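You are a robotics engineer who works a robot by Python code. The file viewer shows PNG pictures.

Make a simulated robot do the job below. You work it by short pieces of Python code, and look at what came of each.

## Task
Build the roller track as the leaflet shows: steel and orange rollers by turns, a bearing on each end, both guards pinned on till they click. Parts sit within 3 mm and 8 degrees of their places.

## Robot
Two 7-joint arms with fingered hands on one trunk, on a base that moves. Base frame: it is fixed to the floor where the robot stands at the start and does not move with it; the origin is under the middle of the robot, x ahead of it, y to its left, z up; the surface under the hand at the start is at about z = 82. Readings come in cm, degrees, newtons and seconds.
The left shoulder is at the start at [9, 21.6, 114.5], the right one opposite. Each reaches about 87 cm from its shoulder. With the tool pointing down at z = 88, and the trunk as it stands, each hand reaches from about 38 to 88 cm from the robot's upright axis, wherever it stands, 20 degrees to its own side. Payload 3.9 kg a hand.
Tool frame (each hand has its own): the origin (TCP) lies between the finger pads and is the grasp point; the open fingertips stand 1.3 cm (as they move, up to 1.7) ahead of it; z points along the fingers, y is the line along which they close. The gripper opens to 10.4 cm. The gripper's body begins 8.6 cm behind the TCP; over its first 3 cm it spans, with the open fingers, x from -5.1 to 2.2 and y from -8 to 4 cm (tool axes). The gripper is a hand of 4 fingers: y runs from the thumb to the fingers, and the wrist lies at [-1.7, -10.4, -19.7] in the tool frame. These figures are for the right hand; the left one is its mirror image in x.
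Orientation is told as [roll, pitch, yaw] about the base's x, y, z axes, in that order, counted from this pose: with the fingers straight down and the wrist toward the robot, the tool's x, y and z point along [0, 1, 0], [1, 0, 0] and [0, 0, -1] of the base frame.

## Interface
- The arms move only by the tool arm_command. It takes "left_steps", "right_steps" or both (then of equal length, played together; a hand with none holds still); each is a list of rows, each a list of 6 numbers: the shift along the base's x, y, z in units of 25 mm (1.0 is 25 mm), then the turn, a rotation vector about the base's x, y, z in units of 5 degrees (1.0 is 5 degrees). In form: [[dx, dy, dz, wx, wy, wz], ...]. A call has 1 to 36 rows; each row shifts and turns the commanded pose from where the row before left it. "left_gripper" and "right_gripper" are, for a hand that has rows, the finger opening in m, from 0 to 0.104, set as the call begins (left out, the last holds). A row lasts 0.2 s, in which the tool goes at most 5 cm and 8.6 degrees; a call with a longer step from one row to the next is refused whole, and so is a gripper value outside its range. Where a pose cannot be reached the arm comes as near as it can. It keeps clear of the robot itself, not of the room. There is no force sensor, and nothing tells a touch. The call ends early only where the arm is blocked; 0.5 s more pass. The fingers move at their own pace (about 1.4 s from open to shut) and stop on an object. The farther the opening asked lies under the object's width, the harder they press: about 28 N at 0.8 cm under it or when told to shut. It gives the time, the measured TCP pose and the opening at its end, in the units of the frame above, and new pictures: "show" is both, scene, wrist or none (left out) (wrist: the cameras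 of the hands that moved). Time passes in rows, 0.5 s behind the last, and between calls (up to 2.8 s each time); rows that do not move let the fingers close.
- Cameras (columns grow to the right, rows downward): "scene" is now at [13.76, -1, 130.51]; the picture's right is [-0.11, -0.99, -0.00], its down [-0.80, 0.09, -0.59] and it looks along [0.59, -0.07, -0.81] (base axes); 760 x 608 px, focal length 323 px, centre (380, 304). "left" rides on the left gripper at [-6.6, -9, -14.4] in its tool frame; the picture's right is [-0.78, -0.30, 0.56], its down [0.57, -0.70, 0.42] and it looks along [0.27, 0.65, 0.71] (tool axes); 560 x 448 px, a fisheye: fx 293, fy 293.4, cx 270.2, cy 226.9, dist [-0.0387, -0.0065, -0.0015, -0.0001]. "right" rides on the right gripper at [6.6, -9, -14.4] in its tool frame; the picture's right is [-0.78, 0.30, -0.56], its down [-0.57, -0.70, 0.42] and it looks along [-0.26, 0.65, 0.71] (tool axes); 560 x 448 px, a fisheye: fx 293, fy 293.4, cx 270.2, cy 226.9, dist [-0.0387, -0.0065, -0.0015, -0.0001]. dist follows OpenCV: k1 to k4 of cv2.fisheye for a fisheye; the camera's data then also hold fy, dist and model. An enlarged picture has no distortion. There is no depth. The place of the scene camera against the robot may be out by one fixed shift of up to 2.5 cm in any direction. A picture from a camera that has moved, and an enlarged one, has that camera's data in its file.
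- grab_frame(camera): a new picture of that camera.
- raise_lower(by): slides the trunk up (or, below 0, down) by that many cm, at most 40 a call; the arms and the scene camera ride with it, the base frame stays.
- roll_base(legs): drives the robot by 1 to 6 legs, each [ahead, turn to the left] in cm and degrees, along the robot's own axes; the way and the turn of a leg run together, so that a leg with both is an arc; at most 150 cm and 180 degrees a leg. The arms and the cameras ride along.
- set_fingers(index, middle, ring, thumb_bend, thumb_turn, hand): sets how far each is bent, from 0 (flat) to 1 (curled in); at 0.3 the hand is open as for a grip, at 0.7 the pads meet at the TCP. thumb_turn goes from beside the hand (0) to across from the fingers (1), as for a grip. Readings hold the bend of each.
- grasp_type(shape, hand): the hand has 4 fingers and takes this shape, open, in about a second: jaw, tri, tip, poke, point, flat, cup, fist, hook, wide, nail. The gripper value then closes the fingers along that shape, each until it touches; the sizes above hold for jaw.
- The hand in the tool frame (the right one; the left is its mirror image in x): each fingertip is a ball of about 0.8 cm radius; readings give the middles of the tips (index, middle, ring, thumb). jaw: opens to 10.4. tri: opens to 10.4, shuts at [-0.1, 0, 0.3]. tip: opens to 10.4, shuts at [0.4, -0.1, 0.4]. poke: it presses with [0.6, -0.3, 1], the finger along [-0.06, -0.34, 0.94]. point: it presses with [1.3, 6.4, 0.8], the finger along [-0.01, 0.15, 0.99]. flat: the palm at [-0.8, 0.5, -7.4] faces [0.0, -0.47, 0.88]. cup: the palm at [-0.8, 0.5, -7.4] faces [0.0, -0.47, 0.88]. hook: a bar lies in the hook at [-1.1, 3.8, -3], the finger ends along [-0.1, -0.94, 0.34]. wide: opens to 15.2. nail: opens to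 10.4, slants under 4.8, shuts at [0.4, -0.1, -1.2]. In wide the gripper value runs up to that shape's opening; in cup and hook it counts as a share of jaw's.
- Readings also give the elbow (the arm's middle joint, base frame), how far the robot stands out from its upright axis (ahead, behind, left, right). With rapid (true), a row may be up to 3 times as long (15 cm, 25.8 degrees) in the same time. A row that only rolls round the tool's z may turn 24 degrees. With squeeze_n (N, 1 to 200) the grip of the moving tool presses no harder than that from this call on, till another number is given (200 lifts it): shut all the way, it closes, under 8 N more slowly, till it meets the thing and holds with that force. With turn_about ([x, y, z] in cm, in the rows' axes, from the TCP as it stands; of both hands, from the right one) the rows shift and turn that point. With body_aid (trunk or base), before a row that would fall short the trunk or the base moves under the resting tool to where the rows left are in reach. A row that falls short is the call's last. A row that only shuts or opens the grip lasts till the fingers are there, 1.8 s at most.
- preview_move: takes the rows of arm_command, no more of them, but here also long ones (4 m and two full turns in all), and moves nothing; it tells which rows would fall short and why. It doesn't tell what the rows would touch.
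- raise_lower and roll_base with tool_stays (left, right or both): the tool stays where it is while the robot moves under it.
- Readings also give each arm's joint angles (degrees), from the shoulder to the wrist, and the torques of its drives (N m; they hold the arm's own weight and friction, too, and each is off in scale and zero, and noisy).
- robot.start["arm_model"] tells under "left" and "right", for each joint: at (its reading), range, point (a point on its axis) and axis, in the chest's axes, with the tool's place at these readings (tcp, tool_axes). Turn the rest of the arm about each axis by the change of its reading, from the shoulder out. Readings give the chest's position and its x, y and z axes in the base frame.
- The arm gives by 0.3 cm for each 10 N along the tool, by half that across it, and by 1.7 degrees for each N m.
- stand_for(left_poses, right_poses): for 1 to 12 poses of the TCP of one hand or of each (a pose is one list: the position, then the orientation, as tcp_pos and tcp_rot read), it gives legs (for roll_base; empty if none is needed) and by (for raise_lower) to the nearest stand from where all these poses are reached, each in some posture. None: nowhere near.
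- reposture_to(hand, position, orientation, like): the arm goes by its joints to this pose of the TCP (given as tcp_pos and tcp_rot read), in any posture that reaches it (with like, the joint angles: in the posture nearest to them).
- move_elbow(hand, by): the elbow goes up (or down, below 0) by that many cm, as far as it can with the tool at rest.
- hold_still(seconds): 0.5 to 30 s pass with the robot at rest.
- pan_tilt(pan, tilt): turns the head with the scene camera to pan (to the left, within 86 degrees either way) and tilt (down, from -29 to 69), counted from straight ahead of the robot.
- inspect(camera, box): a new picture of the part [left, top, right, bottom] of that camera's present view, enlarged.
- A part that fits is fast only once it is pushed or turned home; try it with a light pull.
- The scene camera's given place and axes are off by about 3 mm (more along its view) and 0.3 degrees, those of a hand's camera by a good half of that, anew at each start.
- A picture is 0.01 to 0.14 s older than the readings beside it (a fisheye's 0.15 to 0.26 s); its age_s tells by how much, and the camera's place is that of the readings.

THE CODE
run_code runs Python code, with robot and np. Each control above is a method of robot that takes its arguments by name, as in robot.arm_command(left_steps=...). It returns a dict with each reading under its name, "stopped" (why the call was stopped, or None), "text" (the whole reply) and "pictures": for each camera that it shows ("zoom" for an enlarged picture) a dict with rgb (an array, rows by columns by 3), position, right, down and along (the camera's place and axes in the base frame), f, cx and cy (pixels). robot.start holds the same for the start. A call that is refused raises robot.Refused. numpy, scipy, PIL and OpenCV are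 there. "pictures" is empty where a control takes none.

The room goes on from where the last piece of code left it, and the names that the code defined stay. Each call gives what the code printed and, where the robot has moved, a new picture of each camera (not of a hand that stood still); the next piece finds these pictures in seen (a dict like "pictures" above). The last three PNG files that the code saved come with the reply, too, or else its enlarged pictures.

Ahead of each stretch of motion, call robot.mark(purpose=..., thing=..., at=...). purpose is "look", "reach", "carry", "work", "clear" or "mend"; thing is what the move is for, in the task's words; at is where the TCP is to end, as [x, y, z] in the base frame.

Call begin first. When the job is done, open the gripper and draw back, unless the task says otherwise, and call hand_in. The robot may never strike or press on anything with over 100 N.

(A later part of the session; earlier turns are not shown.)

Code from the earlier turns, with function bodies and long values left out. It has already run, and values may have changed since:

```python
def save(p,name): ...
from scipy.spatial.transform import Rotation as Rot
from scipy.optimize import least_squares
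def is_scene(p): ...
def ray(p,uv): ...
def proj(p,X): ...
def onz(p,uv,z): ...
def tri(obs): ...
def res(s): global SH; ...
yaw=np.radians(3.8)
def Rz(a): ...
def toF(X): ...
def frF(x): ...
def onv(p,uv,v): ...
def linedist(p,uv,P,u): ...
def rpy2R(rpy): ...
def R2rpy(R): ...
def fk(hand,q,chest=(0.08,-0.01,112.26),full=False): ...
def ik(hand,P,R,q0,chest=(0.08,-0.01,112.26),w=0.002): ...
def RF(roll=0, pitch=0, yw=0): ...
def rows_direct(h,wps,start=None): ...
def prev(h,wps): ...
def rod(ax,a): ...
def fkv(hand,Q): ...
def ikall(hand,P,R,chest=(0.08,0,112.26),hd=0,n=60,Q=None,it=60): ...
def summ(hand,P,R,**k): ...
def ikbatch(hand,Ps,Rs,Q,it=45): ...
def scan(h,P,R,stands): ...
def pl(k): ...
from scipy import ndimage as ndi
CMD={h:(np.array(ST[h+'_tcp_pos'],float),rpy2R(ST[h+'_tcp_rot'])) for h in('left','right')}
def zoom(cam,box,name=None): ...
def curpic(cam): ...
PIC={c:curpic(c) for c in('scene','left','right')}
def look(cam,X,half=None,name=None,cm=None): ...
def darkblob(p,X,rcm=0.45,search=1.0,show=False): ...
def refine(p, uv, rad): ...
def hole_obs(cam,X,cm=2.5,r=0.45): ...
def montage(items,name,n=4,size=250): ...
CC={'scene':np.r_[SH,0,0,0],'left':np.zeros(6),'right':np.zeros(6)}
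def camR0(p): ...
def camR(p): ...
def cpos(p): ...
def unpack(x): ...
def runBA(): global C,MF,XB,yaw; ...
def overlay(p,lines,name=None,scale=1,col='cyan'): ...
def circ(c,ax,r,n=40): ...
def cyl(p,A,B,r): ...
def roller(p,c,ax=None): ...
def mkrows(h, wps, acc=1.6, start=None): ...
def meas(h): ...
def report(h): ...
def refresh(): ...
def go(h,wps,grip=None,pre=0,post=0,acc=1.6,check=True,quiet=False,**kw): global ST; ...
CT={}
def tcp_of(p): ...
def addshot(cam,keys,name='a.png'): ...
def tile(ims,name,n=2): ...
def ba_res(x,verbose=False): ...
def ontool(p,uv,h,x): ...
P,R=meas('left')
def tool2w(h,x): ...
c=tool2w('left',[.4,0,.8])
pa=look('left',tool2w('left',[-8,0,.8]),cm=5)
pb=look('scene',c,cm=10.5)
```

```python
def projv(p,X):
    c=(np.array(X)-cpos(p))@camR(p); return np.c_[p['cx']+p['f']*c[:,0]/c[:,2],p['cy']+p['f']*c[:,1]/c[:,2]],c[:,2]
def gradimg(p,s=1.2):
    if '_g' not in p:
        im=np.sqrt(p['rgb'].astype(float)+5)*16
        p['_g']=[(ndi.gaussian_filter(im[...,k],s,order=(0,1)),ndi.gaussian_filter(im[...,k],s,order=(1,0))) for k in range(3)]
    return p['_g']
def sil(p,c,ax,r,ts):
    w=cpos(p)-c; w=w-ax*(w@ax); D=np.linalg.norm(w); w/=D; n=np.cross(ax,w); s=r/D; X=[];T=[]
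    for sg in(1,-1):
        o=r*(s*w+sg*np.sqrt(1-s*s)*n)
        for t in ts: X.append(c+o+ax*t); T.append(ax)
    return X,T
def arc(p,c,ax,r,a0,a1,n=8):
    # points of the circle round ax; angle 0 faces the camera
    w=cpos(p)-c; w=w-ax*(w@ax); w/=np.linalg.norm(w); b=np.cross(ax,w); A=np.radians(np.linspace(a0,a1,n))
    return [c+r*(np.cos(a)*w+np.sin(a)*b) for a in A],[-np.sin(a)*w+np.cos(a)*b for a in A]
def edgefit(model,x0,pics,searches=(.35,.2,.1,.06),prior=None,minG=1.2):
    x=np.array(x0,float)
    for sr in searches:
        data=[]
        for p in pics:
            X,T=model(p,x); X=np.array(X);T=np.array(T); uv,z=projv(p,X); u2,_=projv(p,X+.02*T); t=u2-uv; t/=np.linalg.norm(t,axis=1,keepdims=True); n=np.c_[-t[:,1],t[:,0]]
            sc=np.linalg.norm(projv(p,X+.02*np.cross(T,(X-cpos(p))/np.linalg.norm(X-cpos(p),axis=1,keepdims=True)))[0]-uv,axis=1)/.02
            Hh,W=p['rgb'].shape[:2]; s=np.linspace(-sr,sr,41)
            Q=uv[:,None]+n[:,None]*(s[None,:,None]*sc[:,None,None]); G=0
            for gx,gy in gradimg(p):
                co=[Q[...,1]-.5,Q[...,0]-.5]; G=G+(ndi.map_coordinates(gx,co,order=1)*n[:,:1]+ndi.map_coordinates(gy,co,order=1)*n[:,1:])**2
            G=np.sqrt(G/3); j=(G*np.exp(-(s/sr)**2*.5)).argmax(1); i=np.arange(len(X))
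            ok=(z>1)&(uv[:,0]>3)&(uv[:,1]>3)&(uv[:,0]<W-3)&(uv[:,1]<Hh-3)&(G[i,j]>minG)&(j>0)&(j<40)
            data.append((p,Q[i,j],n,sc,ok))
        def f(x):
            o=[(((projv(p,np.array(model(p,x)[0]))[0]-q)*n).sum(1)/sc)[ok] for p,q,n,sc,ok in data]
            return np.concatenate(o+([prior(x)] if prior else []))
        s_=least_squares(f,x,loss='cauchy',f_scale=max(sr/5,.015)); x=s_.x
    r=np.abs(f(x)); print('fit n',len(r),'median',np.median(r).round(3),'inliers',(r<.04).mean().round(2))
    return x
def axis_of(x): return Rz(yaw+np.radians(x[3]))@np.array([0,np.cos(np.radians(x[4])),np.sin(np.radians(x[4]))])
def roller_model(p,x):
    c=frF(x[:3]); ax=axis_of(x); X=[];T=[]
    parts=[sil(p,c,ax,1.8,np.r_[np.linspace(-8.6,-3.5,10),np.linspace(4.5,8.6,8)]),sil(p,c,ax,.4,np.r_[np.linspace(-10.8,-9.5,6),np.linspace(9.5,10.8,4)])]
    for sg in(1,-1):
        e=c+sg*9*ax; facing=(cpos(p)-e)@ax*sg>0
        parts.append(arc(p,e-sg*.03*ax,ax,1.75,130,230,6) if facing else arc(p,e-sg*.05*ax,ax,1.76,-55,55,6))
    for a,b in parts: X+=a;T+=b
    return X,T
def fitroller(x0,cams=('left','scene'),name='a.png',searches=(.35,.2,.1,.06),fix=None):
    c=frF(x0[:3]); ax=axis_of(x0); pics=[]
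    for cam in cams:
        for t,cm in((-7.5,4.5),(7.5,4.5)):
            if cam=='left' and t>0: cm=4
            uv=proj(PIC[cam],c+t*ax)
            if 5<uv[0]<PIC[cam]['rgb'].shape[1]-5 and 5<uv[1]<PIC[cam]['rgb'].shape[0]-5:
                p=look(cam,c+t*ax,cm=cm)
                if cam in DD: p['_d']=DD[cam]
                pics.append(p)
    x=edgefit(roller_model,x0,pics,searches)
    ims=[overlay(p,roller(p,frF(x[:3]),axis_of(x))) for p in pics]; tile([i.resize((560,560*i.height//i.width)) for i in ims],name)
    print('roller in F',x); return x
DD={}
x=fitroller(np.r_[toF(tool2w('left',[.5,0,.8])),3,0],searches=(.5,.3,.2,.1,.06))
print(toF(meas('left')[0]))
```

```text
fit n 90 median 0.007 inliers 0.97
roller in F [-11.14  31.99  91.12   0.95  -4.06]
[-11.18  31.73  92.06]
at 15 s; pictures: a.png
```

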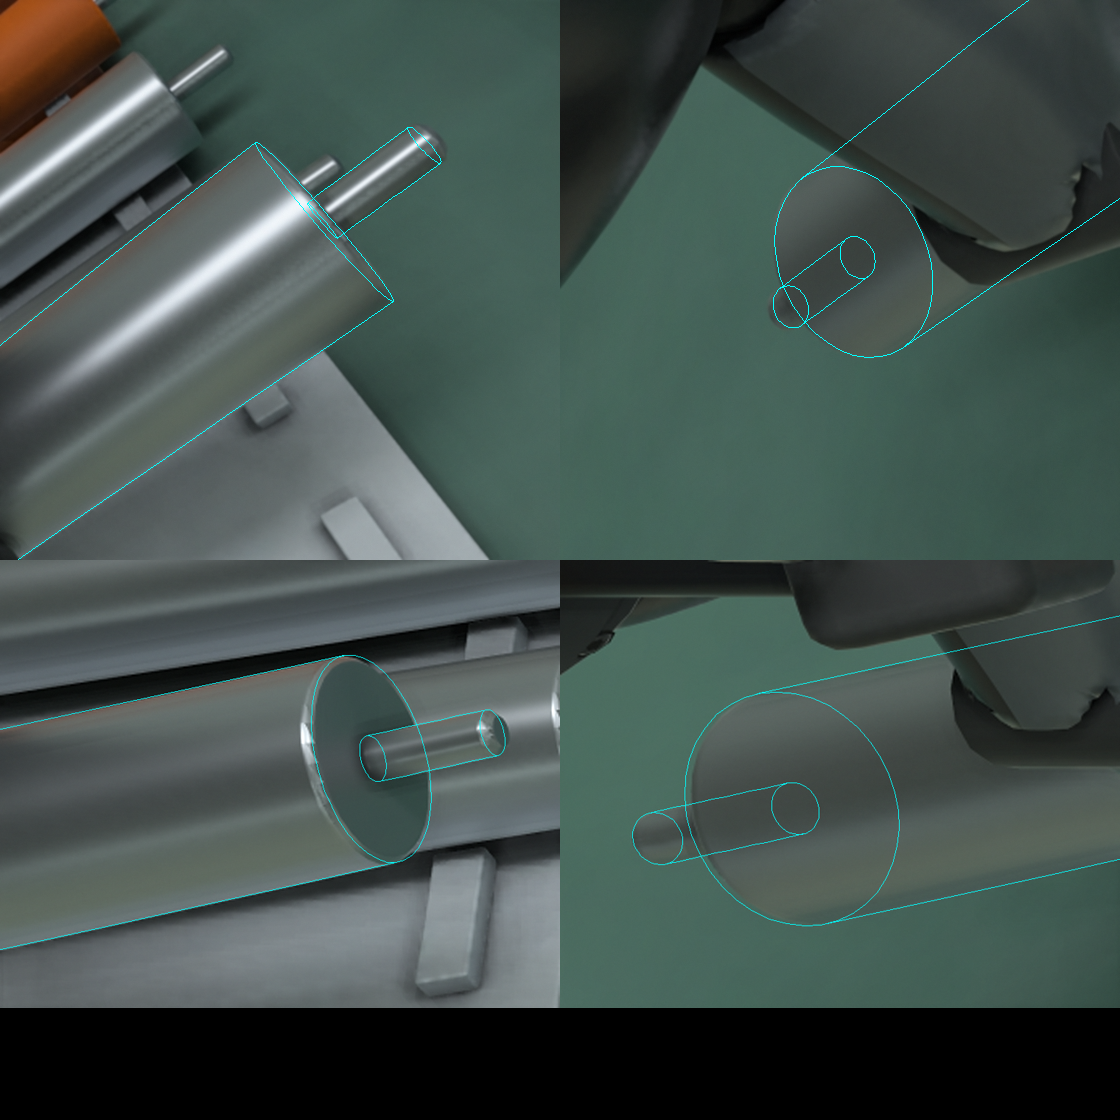

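```python
def align(a,b):
    v=np.cross(a,b); s=np.linalg.norm(v); return Rot.from_rotvec(v/max(s,1e-9)*np.arctan2(s,a@b)).as_matrix()
def inhand(h,c,ax):
    P,R=CMD[h]; return R.T@(np.array(c)-P),R.T@np.array(ax)
def pose_for(ih,c,ax,Rnom):
    R=align(Rnom@ih[1],np.array(ax))@Rnom; return np.array(c)-R@ih[0],R
IH=inhand('left',frF(x[:3]),axis_of(x)); print(IH)
V=Rz(yaw)[:,1]; U=Rz(yaw)[:,0]; Z=np.array([0,0,1.])
robot.mark(purpose='carry',thing='first steel roller',at=pose_for(IH,frF([-11.2,0,86.75]),V,RF())[0].tolist())
go('left',[(*pose_for(IH,frF([-11.2,26,93.3]),V,RF()),3.5,4),(*pose_for(IH,frF([-11.2,0,93]),V,RF()),3.5,2),(*pose_for(IH,frF([-11.2,0,90.6]),V,RF()),1.5)],acc=1.0)
refresh()
# frame model for registering a camera's present pose
SL=[-11.2,-5.6,0,5.6,11.2]; SW=.46; VI=9.28; VO=10.72; ZT=88.3
def frame_lines():
    out=[]; ed=[-14]+[s+d for s in SL for d in(-SW,SW)]+[14]
    for sg in(1,-1):
        for a,b in zip(ed[::2],ed[1::2]):
            out.append([frF(q) for q in([a,sg*VI,ZT],[b,sg*VI,ZT],[b,sg*VO,ZT],[a,sg*VO,ZT],[a,sg*VI,ZT])])
        for u in(-8.4,8.4): out.append(circ(frF([u,sg*10,ZT]),Z,.44))
    return out
pa=look('left',frF([-8,-10,88.3]),cm=7); pb=look('scene',frF([-7,0,88.3]),cm=11); pc=look('right',frF([-8,-10,88.3]),cm=7)
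overlay(pa,frame_lines(),'a.png',1.5); overlay(pb,frame_lines(),'b.png',1.5); overlay(pc,frame_lines(),'c.png',1.5)
```

```text
(array([0.49, 0.08, 0.88]), array([ 1.  , -0.02,  0.07]))
left F [-11.28  -0.51  91.44] err [ 0.01  0.04 -0.01] [ 0.24 -0.04  0.26] w 0.0 stop None t 18.1
  q [72.7, 50.5, -72.8, 115.3, -133.9, 86.2, -95.1] tq [10.04, 3.9, 7.87, 0.06, -0.07, -0.15, 0.05] 
  tips [[-0.66, 0.66, 0.46], [1.11, 0.8, 0.4], [3.0, 0.74, 0.14], [-0.04, -0.55, 0.23]] bend [0.69, 0.69, 0.7, 0.7, 1.0]
at 18 s; pictures: scene, left, a.png, b.png, c.png
```

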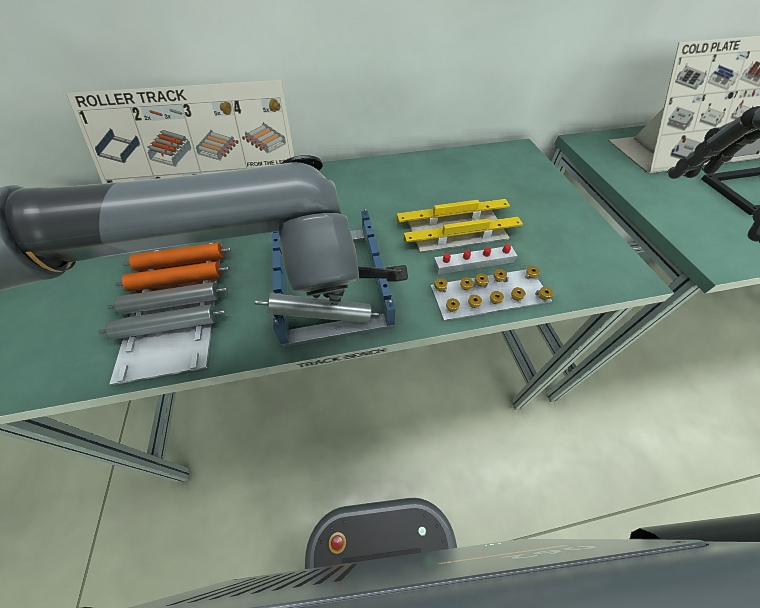

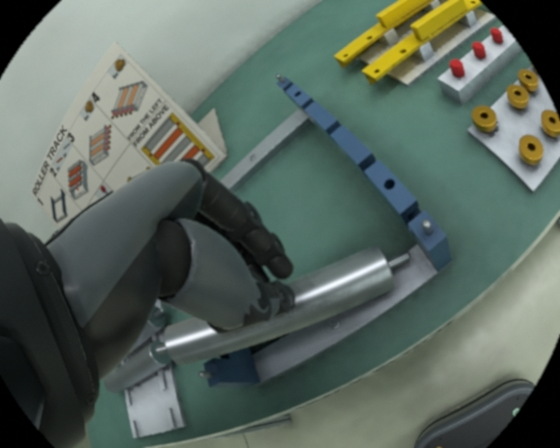

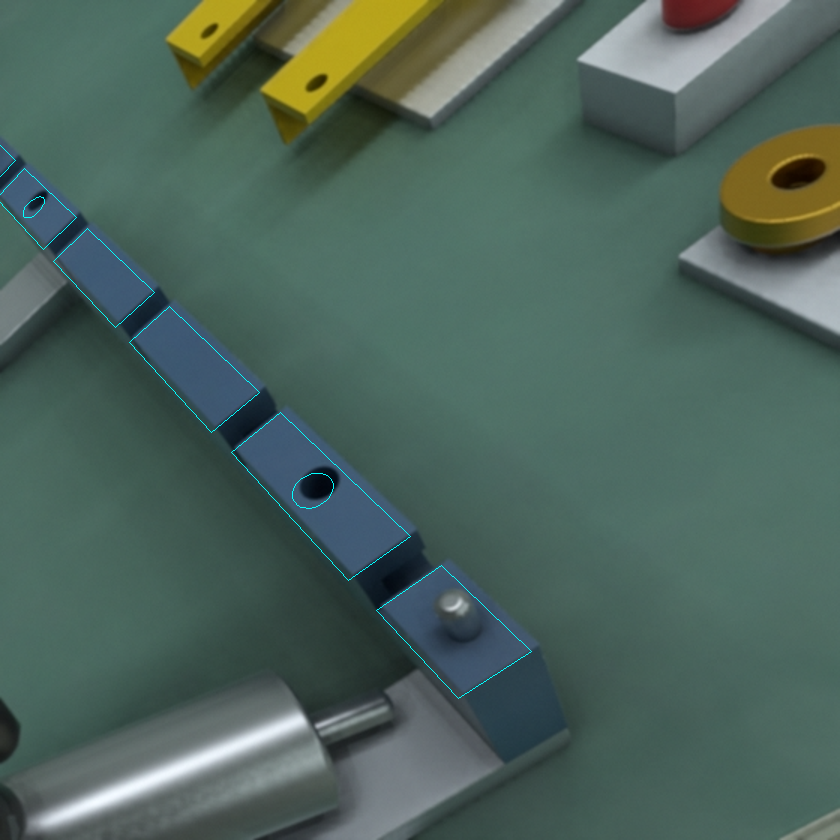

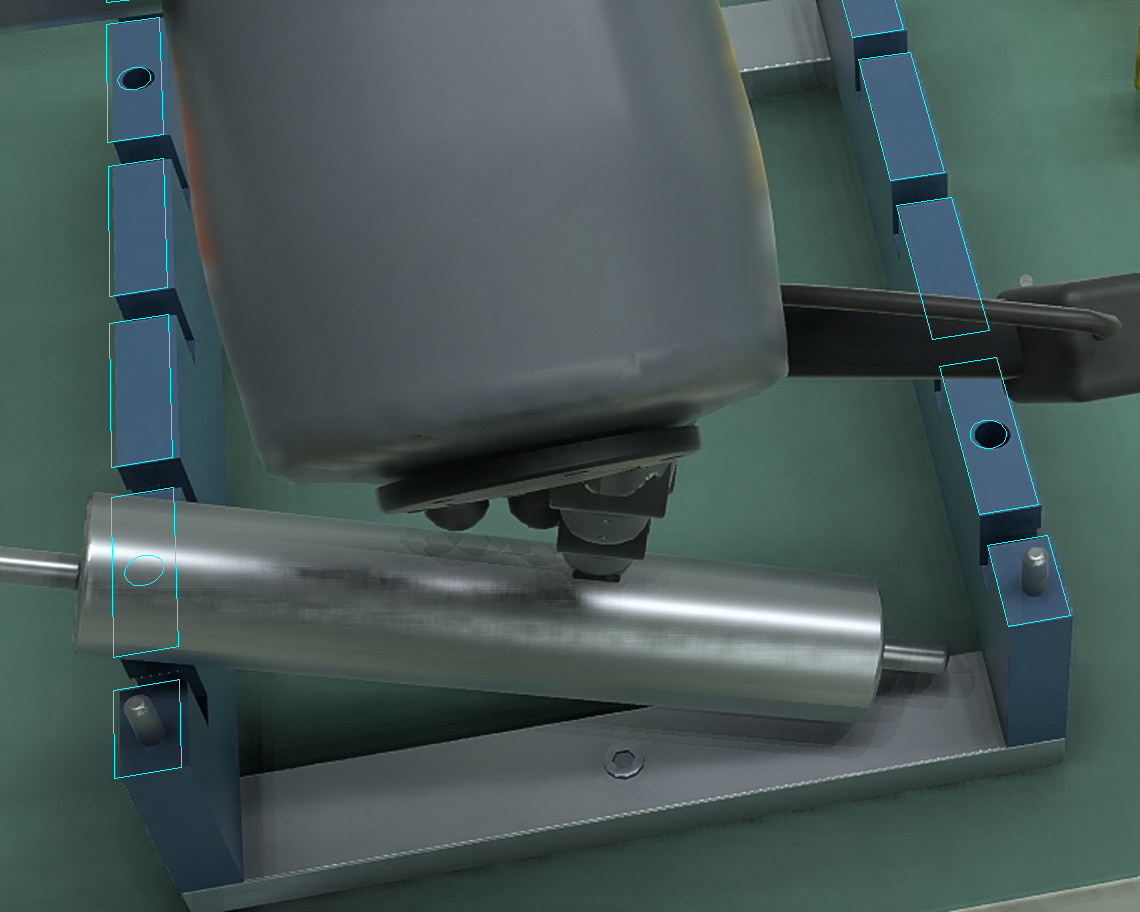

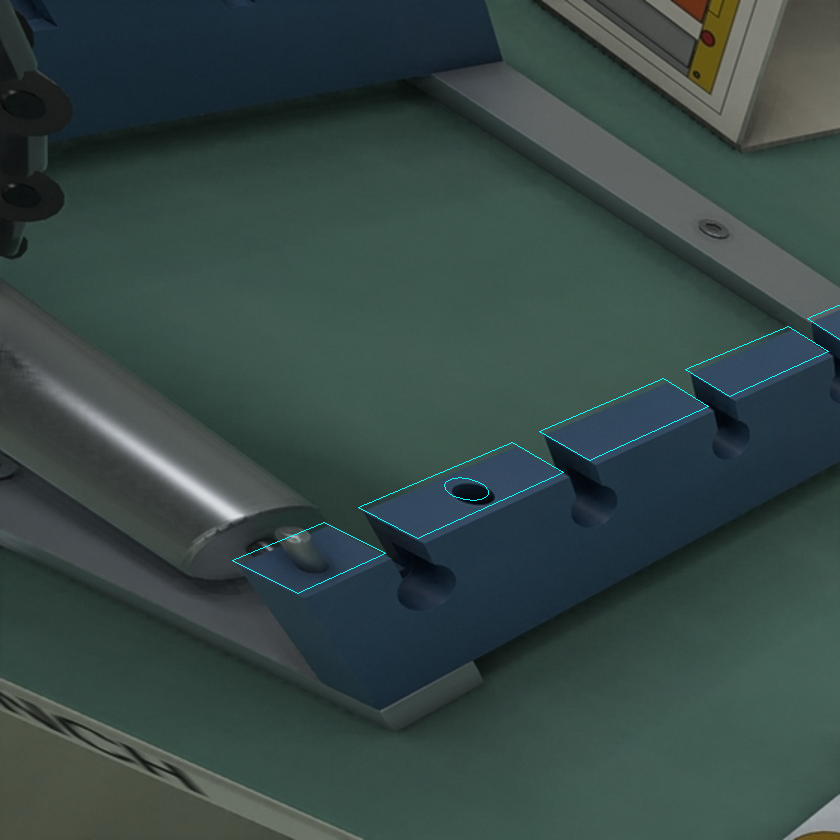

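```python
def frame_model_pts(p,skip=None):
    X=[];T=[]; ed=[-14]+[s+d for s in SL for d in(-SW,SW)]+[14]
    for sg in(1,-1):
        for a,b in zip(ed[::2],ed[1::2]):
            for v in(VI,VO):
                for u in np.linspace(a+.3,b-.3,3): X.append(frF([u,sg*v,ZT])); T.append(U)
            for u in(a,b):
                for v in(9.7,10.3): X.append(frF([u,sg*v,ZT])); T.append(V)
        for u in(-8.4,8.4):
            for a in np.linspace(0,2*np.pi,8,endpoint=False):
                X.append(frF([u+HR*np.cos(a),sg*10+HR*np.sin(a),ZT])); T.append(-np.sin(a)*U+np.cos(a)*V)
    return X,T
HR=.45
def register(cam,spots,name=None,searches=(.3,.2,.1,.06),cm=4.5,pts=frame_model_pts,lines=None):
    # correct this camera's present pose on the known frame
    pics=[]
    for s in spots:
        uv=proj(PIC[cam],frF(s))
        if 5<uv[0]<PIC[cam]['rgb'].shape[1]-5 and 5<uv[1]<PIC[cam]['rgb'].shape[0]-5: pics.append(look(cam,frF(s),cm=cm))
    def model(p,x): p['_d']=np.array(x); return pts(p)
    for p in pics: p['_d']=np.zeros(6)
    x=np.zeros(6)
    # edgefit calls model before projecting, so the pose correction is in force
    d=edgefit(model,x,pics,searches,prior=lambda x:np.r_[x[:3]/.15,x[3:]/.1]*.012)
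    for p in pics: p['_d']=d
    DD[cam]=d; PIC[cam]['_d']=d; print(cam,'d',d)
    if name: tile([(lambda i:i.resize((500,500*i.height//i.width)))(overlay(p,(lines or frame_lines)())) for p in pics],name)
    return d
_look0=look
def look(cam,X,half=None,name=None,cm=None):
    p=_look0(cam,X,half,name,cm)
    if '_d' in PIC[cam]: p['_d']=PIC[cam]['_d']
    return p
DD={}
register('scene',[(-9,-10,88.3),(7,-10,88.3),(-9,10,88.3),(5,10,88.3)],'b.png')
register('left',[(-10,-10,88.3),(-3,-10,88.3),(8,-10,88.3),(-13,10,88.3)],'c.png')
A,e=tri([(pa,(393/1.5,707/1.5)),(pb,(948/1.5,658/1.5))]); print(toF(A),e)
A=toF(A); Bq=toF(onz(pb,(80/1.5,572/1.5),90.3)); print(Bq)
d=(Bq-A)/np.linalg.norm(Bq-A); c=A+11.1*d
x=fitroller(np.r_[c,np.degrees(np.arctan2(-d[0],d[1])),np.degrees(np.arcsin(d[2]))],searches=(.5,.3,.2,.1,.06))
```

```text
fit n 115 median 0.011 inliers 0.8
scene d [0.03 0.05 0.22 0.02 0.14 0.03]
fit n 141 median 0.01 inliers 0.87
left d [-0.01  0.16  0.03  0.04  0.23  0.07]
[-11.85  -8.32  84.2 ] [0.04, 0.04]
[-9.73 10.92 90.3 ]
fit n 122 median 0.007 inliers 0.93
roller in F [-10.84   2.35  87.78  -4.84  19.42]
at 18 s; pictures: b.png, c.png, a.png
```

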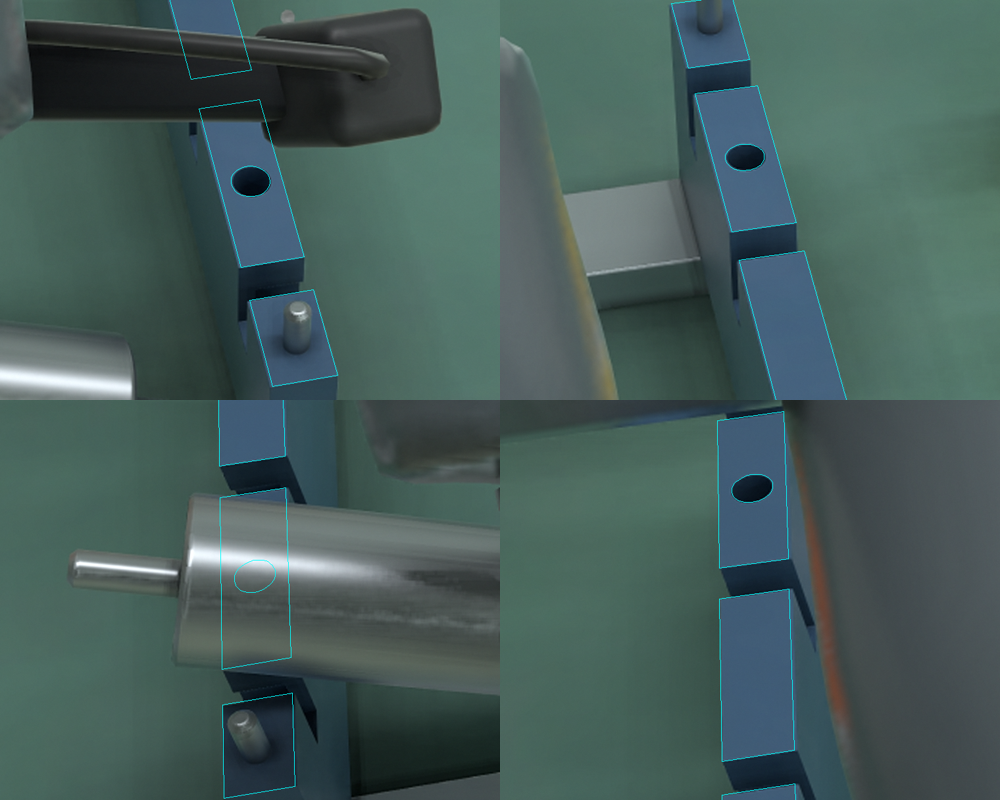

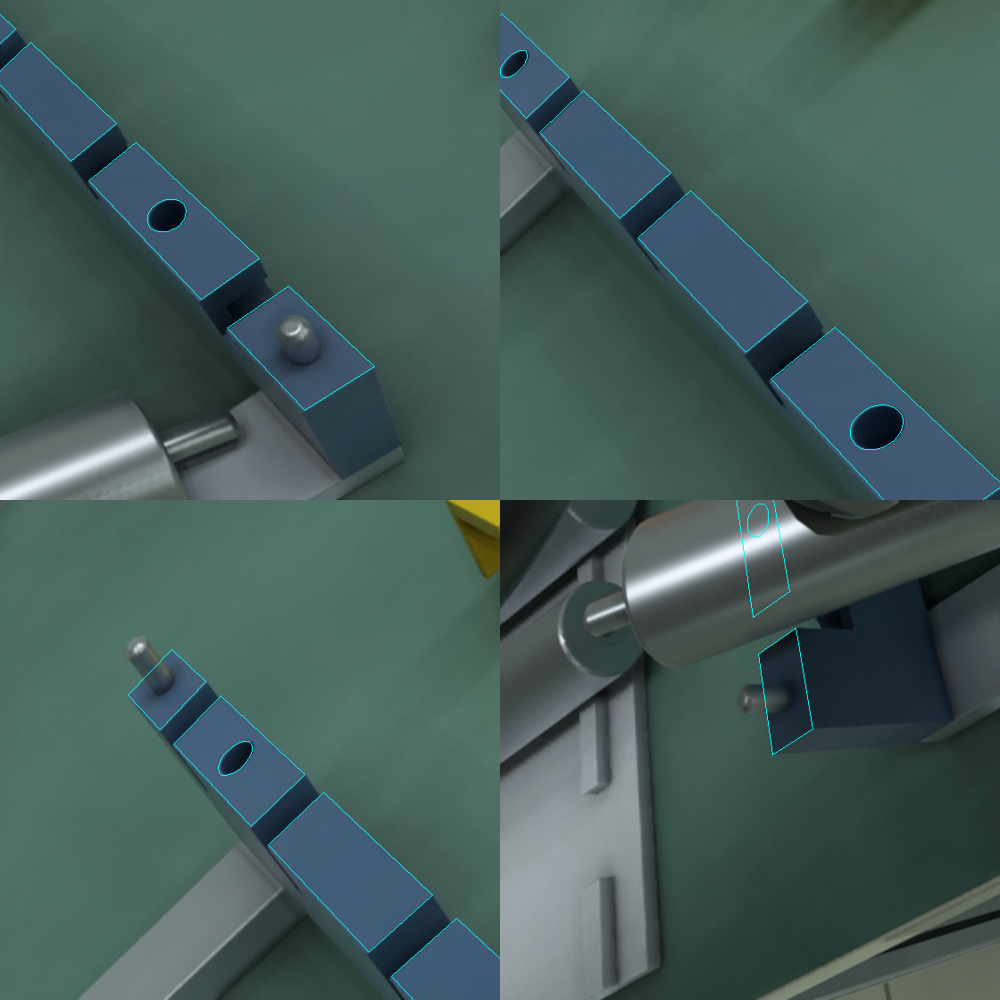

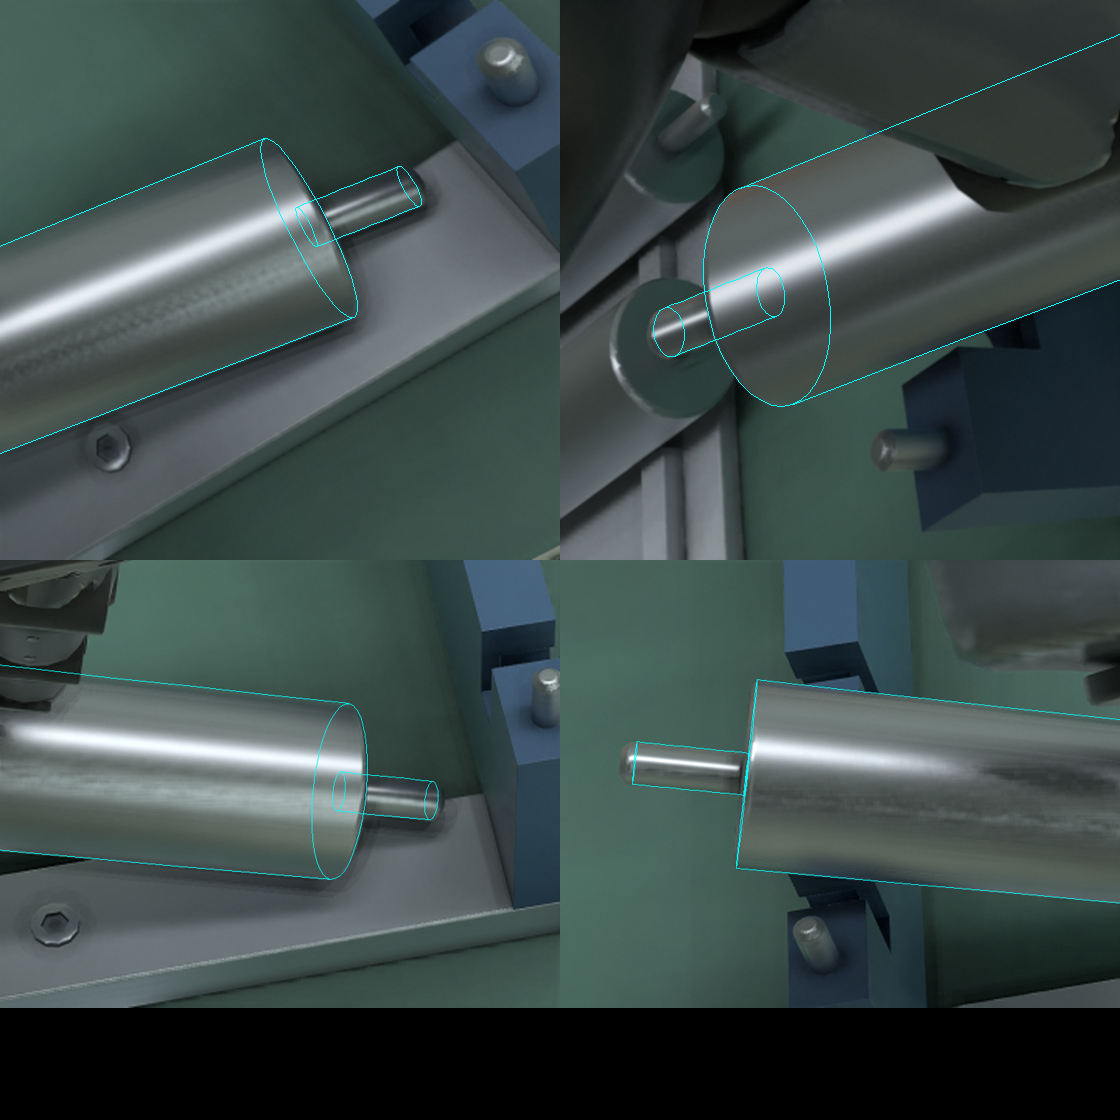

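```python
xr=x.copy(); cr=frF(xr[:3]); ar=axis_of(xr)
Rg=align(RF()[:,0],ar)@RF()
robot.mark(purpose='mend',thing='first steel roller (slipped into the frame)',at=cr.tolist())
ST=robot.grasp_type(shape='tri',hand='left'); report('left')
go('left',[(cr-Rg@[.1,0,3.6],Rg,2.5)],grip=5.2)
refresh()
look('scene',cr+[0,0,2],cm=8,name='a.png'); look('right',cr+[0,0,2],cm=8,name='b.png'); look('left',cr+[0,0,2],cm=6,name='c.png')
```

```text
left F [-11.28  -0.52  91.46] err [0.01 0.03 0.01] [ 0.24 -0.04  0.26] w 9.53 stop None t 19.0
  q [72.7, 50.5, -72.8, 115.3, -133.9, 86.2, -95.2] tq [10.87, 3.63, 7.79, -0.49, -0.11, -0.16, 0.03] 
  tips [[-1.13, 4.89, 0.62], [1.11, 5.82, 0.42], [3.04, -0.86, -5.1], [0.01, -5.77, 0.18]] bend [0.36, 0.31, 0.93, 0.35, 0.98]
left F [-10.82   1.08  91.19] err [0.08 0.02 0.05] [-0.03 -0.08  0.58] w 5.15 stop None t 20.6
  q [78.1, 44.7, -77.8, 110.2, -133.7, 94.8, -103.6] tq [10.8, 3.58, 7.82, -0.47, -0.1, 0.02, 0.09] 
  tips [[-0.99, 3.31, 0.41], [1.07, 3.23, 0.34], [2.96, -0.68, -5.47], [0.0, -3.54, 0.28]] bend [0.5, 0.51, 0.95, 0.49, 1.0]
at 21 s; pictures: scene, left, a.png, b.png, c.png
```

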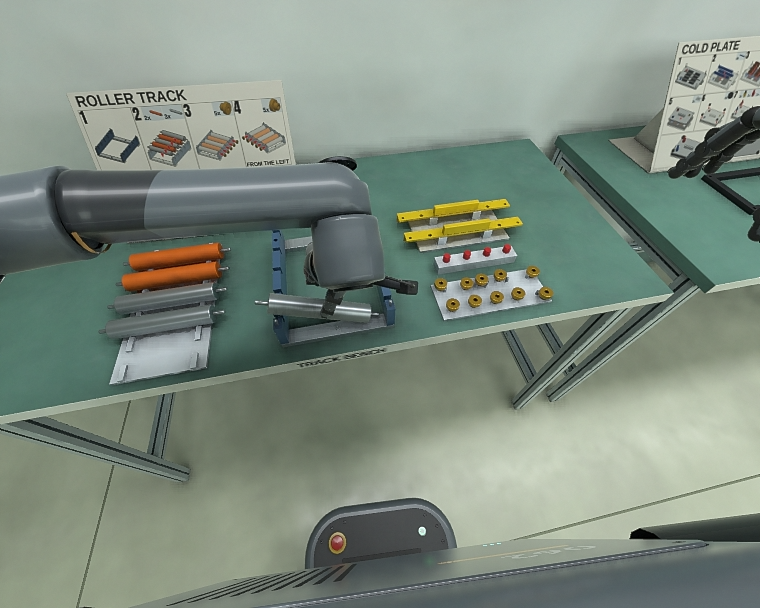

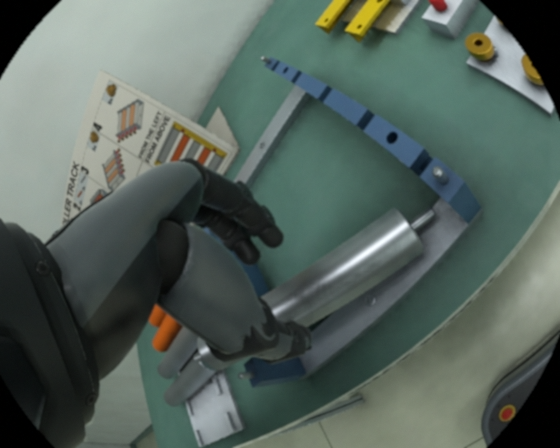

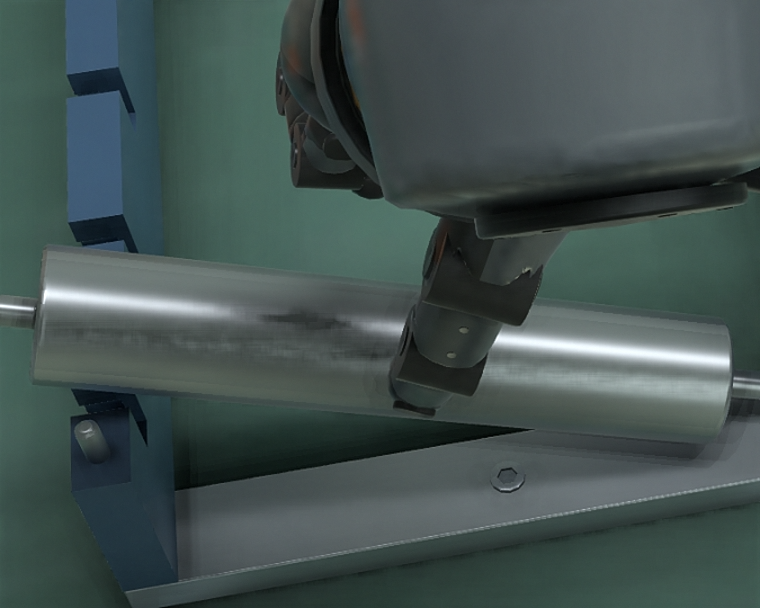

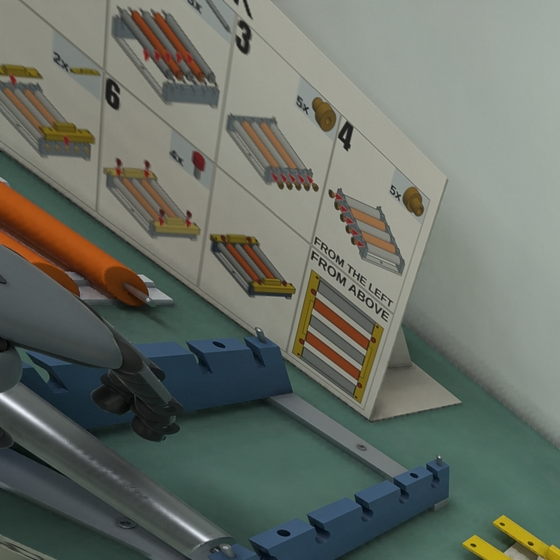

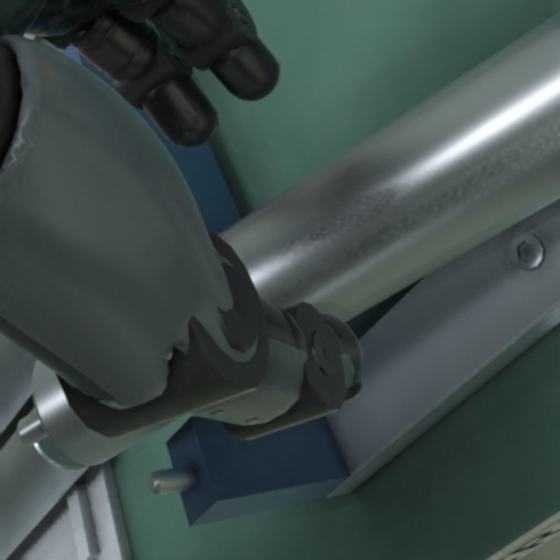

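```python
MOUNT={'left':[], 'right':[]}
def addmount(h):
    P,R=meas(h); p=PIC[h]; MOUNT[h].append((R.T@(np.array(p['position'])-P),R.T@camR0(p)))
for h in MOUNT: MOUNT[h].append(CT[h])
addmount('left'); print([m[0] for m in MOUNT['left']])
def mount(h):
    t=np.array([-6.6 if h=='left' else 6.6,-9,-14.4]); R=Rot.from_matrix([m[1] for m in MOUNT[h]]).mean().as_matrix()
    t=(t*3+np.sum([m[0] for m in MOUNT[h]],0))/(3+len(MOUNT[h]))
    return t+R@CC[h][:3],R@Rot.from_rotvec(np.radians(CC[h][3:])).as_matrix()
def tcp_vis(h):
    t,Rc=mount(h); p=PIC[h]; R=camR(p)@Rc.T; return cpos(p)-R@t,R
DD={}
register('left',[(-10,-10,88.3),(-3,-10,88.3),(8,-10,88.3),(-13,10,88.3)])
register('scene',[(-9,10,88.3),(5,10,88.3),(-13,-10,88.3)])
x=fitroller(xr); cr=frF(x[:3]); ar=axis_of(x)
P,R=tcp_vis('left'); print('vis-cmd',Rz(yaw).T@(P-CMD['left'][0]),np.degrees(Rot.from_matrix(R@CMD['left'][1].T).as_rotvec()))
print('roller in tool (vis)',R.T@(cr-P),R.T@ar,' (cmd)',inhand('left',cr,ar))
p=look('left',P,cm=5); tips=[P+R@t for t in np.array(ST['left_fingertips'])[[0,1,3]]]
overlay(p,[circ(t,t-cpos(p),.8) for t in tips],'b.png',1.5)
```

```text
[array([ -6.62,  -8.84, -14.58]), array([ -6.62,  -8.82, -14.47])]
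fit n 141 median 0.01 inliers 0.89
left d [ 0.06  0.07 -0.13  0.    0.09 -0.08]
fit n 73 median 0.006 inliers 0.81
scene d [0.03 0.04 0.16 0.01 0.11 0.06]
fit n 114 median 0.006 inliers 0.96
roller in F [-10.85   2.35  87.8   -4.7   19.57]
vis-cmd [ 0.26  0.03 -0.1 ] [-0.09  0.02  0.43]
roller in tool (vis) [ 0.1  -0.26  3.48] [ 1.  0. -0.]  (cmd) (array([ 0.1 , -0.01,  3.58]), array([ 1., -0., -0.]))
at 21 s; pictures: a.png, b.png
```

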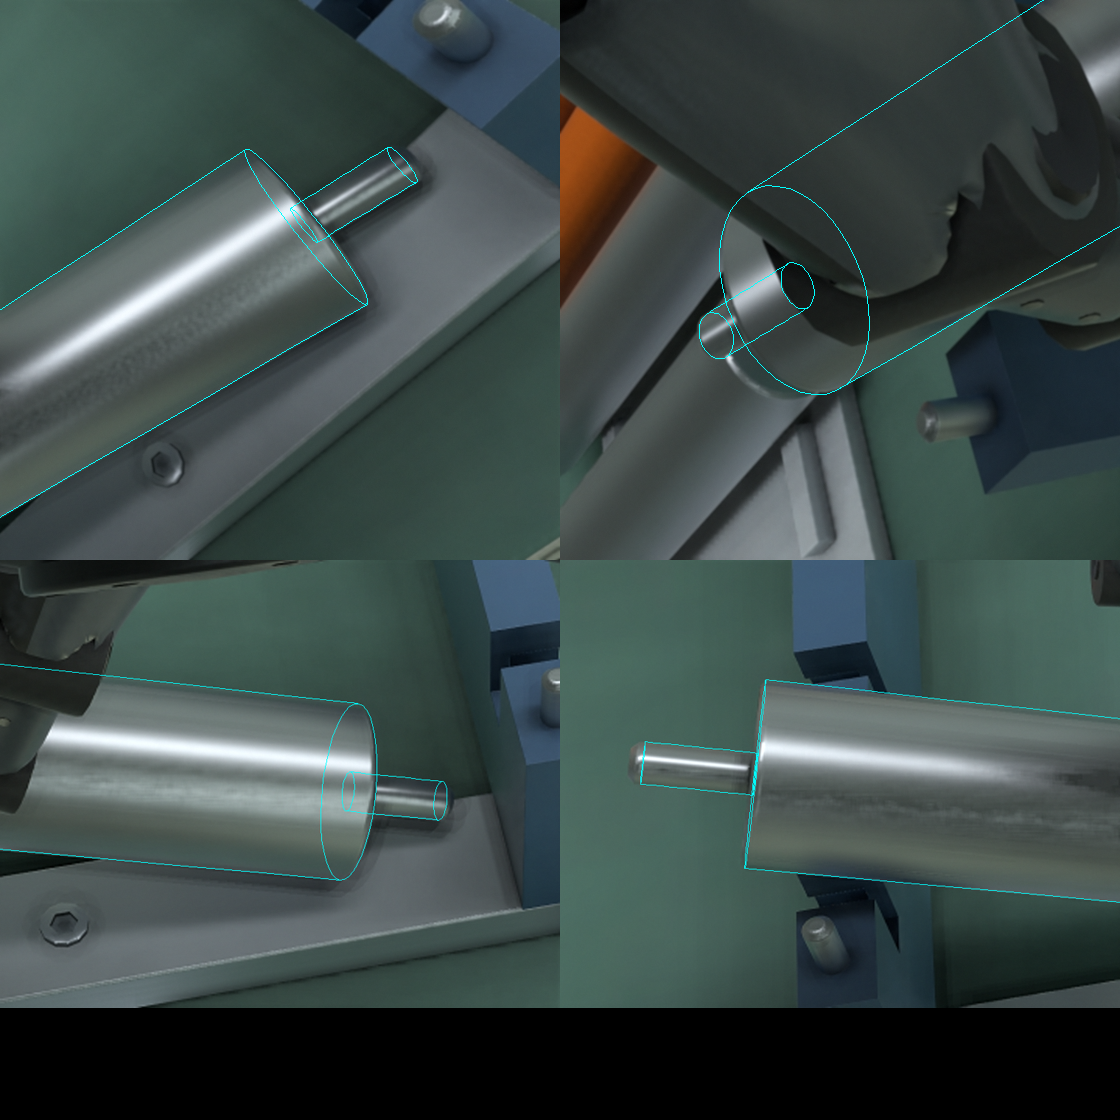

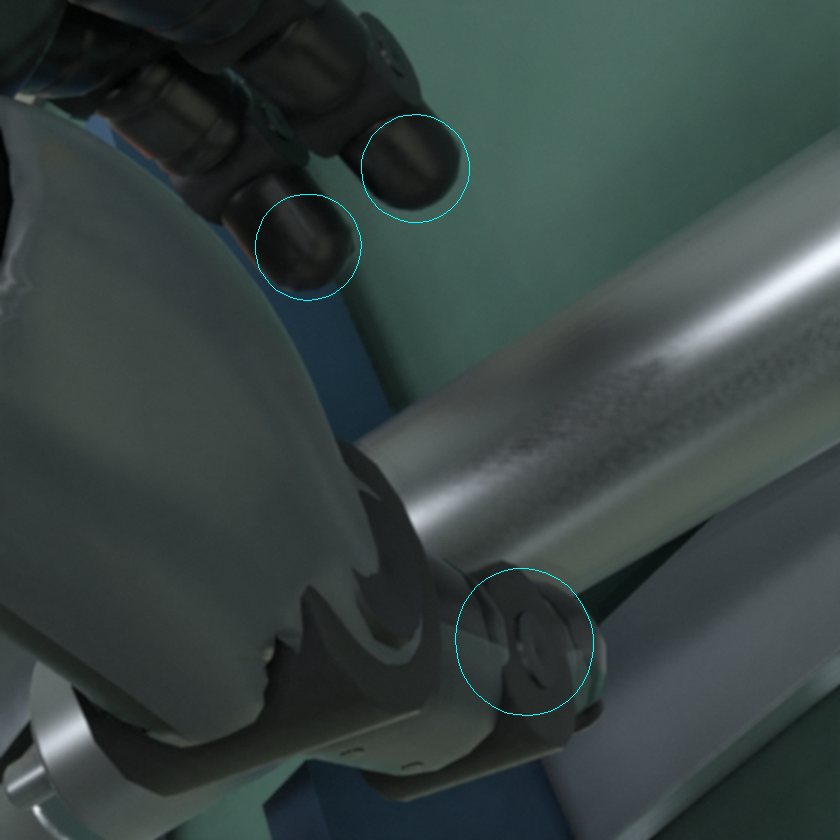

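```python
Pg=cr-Rg@[.05,.1,-.2]
robot.mark(purpose='mend',thing='first steel roller (slipped into the frame)',at=Pg.tolist())
go('left',[(Pg,Rg,1.5)],quiet=True)
go('left',[],grip=0,post=1,squeeze_n=20)
refresh(); DD={}
register('left',[(-10,-10,88.3),(-3,-10,88.3),(8,-10,88.3),(-13,10,88.3)])
register('scene',[(-9,10,88.3),(5,10,88.3),(-13,-10,88.3)])
x=fitroller(x); print(inhand('left',frF(x[:3]),axis_of(x)))
P,R=tcp_vis('left'); print('roller in tool (vis)',R.T@(frF(x[:3])-P),R.T@axis_of(x))
```

```text
left F [-10.89   2.38  87.63] err [0.06 0.01 0.03] [-0.13 -0.07  0.58] w 2.56 stop None t 24.4
  q [75.3, 45.4, -80.9, 110.5, -137.2, 91.8, -101.8] tq [12.04, 3.35, 8.39, -0.48, -0.18, 0.24, 0.01] 
  tips [[-0.93, 1.97, 0.46], [1.11, 2.15, 0.39], [2.97, -0.57, -6.35], [0.03, -2.33, 0.29]] bend [0.6, 0.6, 1.0, 0.6, 1.0]
fit n 117 median 0.018 inliers 0.83
left d [ 0.06 -0.11 -0.78  1.26 -1.2  -0.05]
fit n 53 median 0.013 inliers 0.79
scene d [-0.    0.06  0.19 -0.01  0.11  0.05]
fit n 91 median 0.011 inliers 0.8
roller in F [-10.53   2.27  87.28  -0.7   25.51]
(array([-0.17,  0.44,  0.27]), array([ 0.99, -0.07, -0.11]))
roller in tool (vis) [-0.25 -0.05  0.03] [ 0.99 -0.05 -0.09]
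at 24 s; pictures: scene, left, a.png
```

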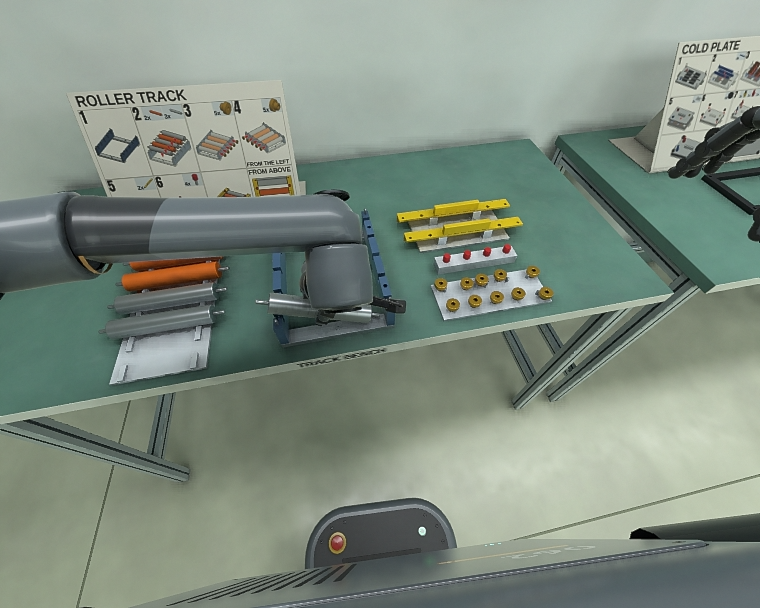

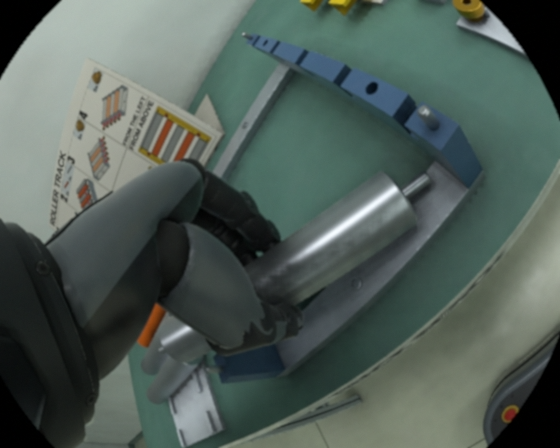

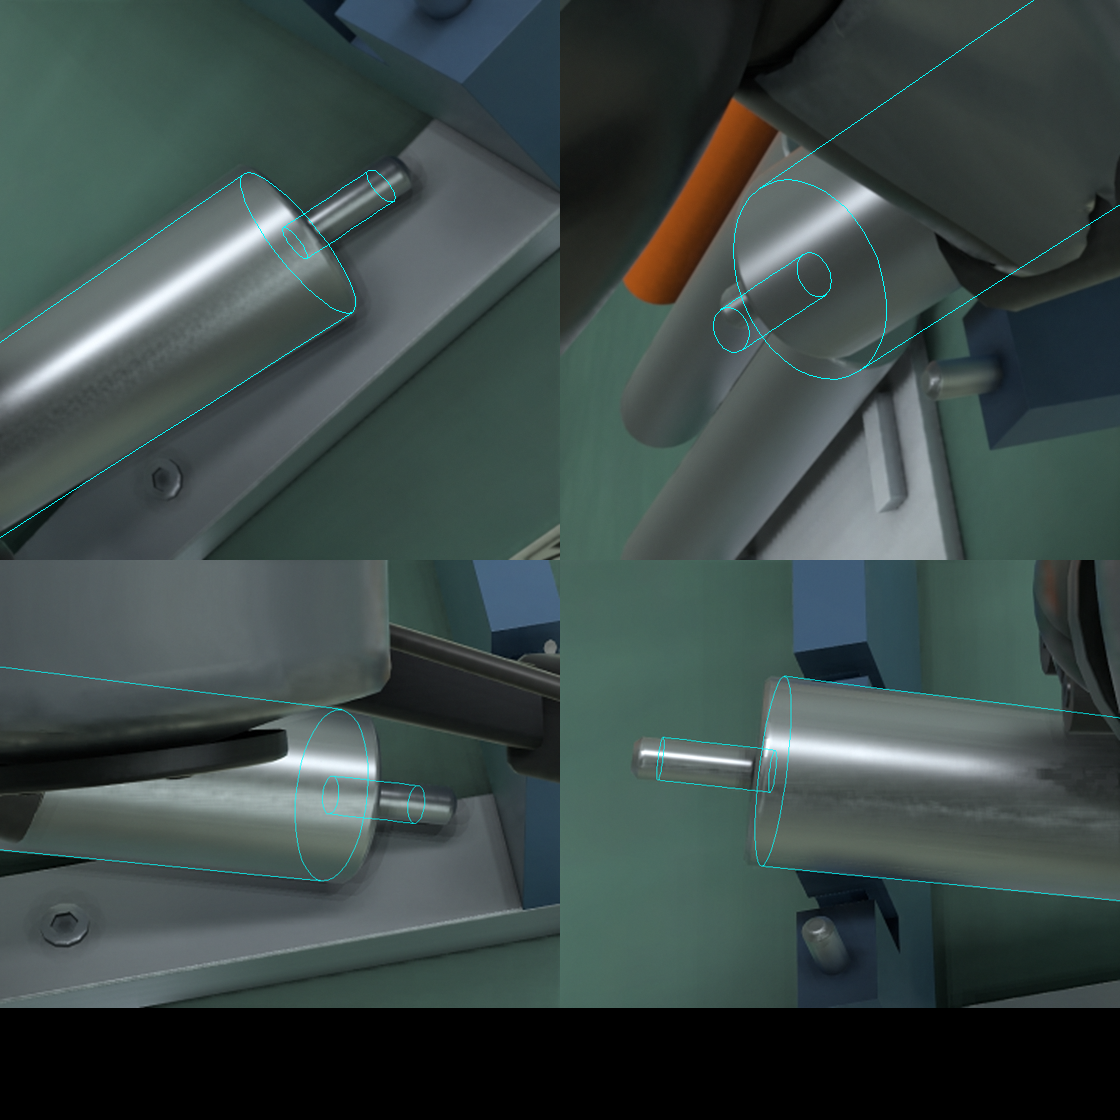

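```python
def edgefit(model,x0,pics,searches=(.35,.2,.1,.06),prior=None,minG=1.0,quiet=False):
    x=np.array(x0,float)
    for sr in searches:
        data=[]
        for p in pics:
            X,T=model(p,x); X=np.array(X);T=np.array(T); uv,z=projv(p,X); u2,_=projv(p,X+.02*T); t=u2-uv; t/=np.linalg.norm(t,axis=1,keepdims=True); n=np.c_[-t[:,1],t[:,0]]
            w=np.cross(T,X-cpos(p)); w/=np.linalg.norm(w,axis=1,keepdims=True)
            sc=np.abs(((projv(p,X+.02*w)[0]-uv)*n).sum(1))/.02
            Hh,W=p['rgb'].shape[:2]; s=np.linspace(-sr,sr,41)
            Q=uv[:,None]+n[:,None]*(s[None,:,None]*sc[:,None,None]); G=0; Gt=0
            for gx,gy in gradimg(p):
                co=[Q[...,1]-.5,Q[...,0]-.5]; a=ndi.map_coordinates(gx,co,order=1); b=ndi.map_coordinates(gy,co,order=1)
                G=G+(a*n[:,:1]+b*n[:,1:])**2; Gt=Gt+(a*t[:,:1]+b*t[:,1:])**2
            G=np.sqrt(G/3)*(Gt<.25*G); j=(np.sqrt(G)*np.exp(-(s/sr)**2*.5)).argmax(1); i=np.arange(len(X))
            ok=(z>1)&(uv[:,0]>3)&(uv[:,1]>3)&(uv[:,0]<W-3)&(uv[:,1]<Hh-3)&(G[i,j]>minG)&(j>0)&(j<40)
            data.append((p,Q[i,j],n,sc,ok))
        fs=max(sr/5,.015)
        def raw(x):
            o=[]
            for p,q,n,sc,ok in data:
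                X=np.array(model(p,x)[0]); o.append((((projv(p,X)[0]-q)*n).sum(1)/sc)[ok])
            return np.concatenate(o)
        def f(x):
            r=raw(x); r=np.sign(r)*np.sqrt(np.log1p((r/fs)**2))*.5
            return np.r_[r,prior(x)] if prior else r
        x=least_squares(f,x,max_nfev=25).x
    r=np.abs(raw(x))
    if not quiet: print('fit n',len(r),'median',np.median(r).round(3),'inliers',(r<.04).mean().round(2))
    return x
def register(cam,spots,name=None,searches=(.25,.15,.08,.05),cm=4.5,pts=frame_model_pts,lines=None):
    pics=[]
    for s in spots:
        uv=proj(PIC[cam],frF(s))
        if 5<uv[0]<PIC[cam]['rgb'].shape[1]-5 and 5<uv[1]<PIC[cam]['rgb'].shape[0]-5: pics.append(look(cam,frF(s),cm=cm))
    XT=pts(None)
    def model(p,x): p['_d']=np.array(x); return XT
    d=edgefit(model,np.zeros(6),pics,searches,prior=lambda x:np.r_[x[:3]/.15,x[3:]/.1])
    for p in pics: p['_d']=d
    PIC[cam]['_d']=d; print(cam,'d',d)
    if name: tile([(lambda i:i.resize((500,500*i.height//i.width)))(overlay(p,(lines or frame_lines)())) for p in pics],name)
    return d
def fitroller(x0,cams=('left','scene'),name='a.png',searches=(.35,.2,.1,.06),sig=(.5,.5,.5,3,3)):
    c=frF(x0[:3]); ax=axis_of(x0); pics=[]
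    for cam in cams:
        for t,cm in((-7.5,4.5),(7.5,4.5)):
            uv=proj(PIC[cam],c+t*ax)
            if 5<uv[0]<PIC[cam]['rgb'].shape[1]-5 and 5<uv[1]<PIC[cam]['rgb'].shape[0]-5: pics.append(look(cam,c+t*ax,cm=cm))
    x=edgefit(roller_model,x0,pics,searches,prior=lambda x:(x-x0)/sig)
    ims=[overlay(p,roller(p,frF(x[:3]),axis_of(x))) for p in pics]; tile([i.resize((500,500*i.height//i.width)) for i in ims],name)
    print('roller in F',x); return x
refresh()
register('left',[(-10,-10,88.3),(-3,-10,88.3),(8,-10,88.3),(-13,10,88.3)],'b.png')
register('scene',[(-9,10,88.3),(5,10,88.3),(-13,-10,88.3)])
x=fitroller(xr); print(inhand('left',frF(x[:3]),axis_of(x)))
P,R=tcp_vis('left'); print('roller in tool (vis)',R.T@(frF(x[:3])-P),R.T@axis_of(x))
```

```text
fit n 158 median 0.009 inliers 0.99
left d [ 0.03  0.13 -0.3   0.02  0.07  0.08]
fit n 46 median 0.01 inliers 0.93
scene d [-0.05  0.07  0.09  0.01  0.01  0.03]
fit n 109 median 0.006 inliers 0.97
roller in F [-10.93   2.25  87.85  -4.48  20.6 ]
(array([-0.03,  0.03, -0.28]), array([ 1.  , -0.01, -0.02]))
roller in tool (vis) [-0.13 -0.13 -0.48] [ 1.   -0.   -0.02]
at 24 s; pictures: b.png, a.png
```

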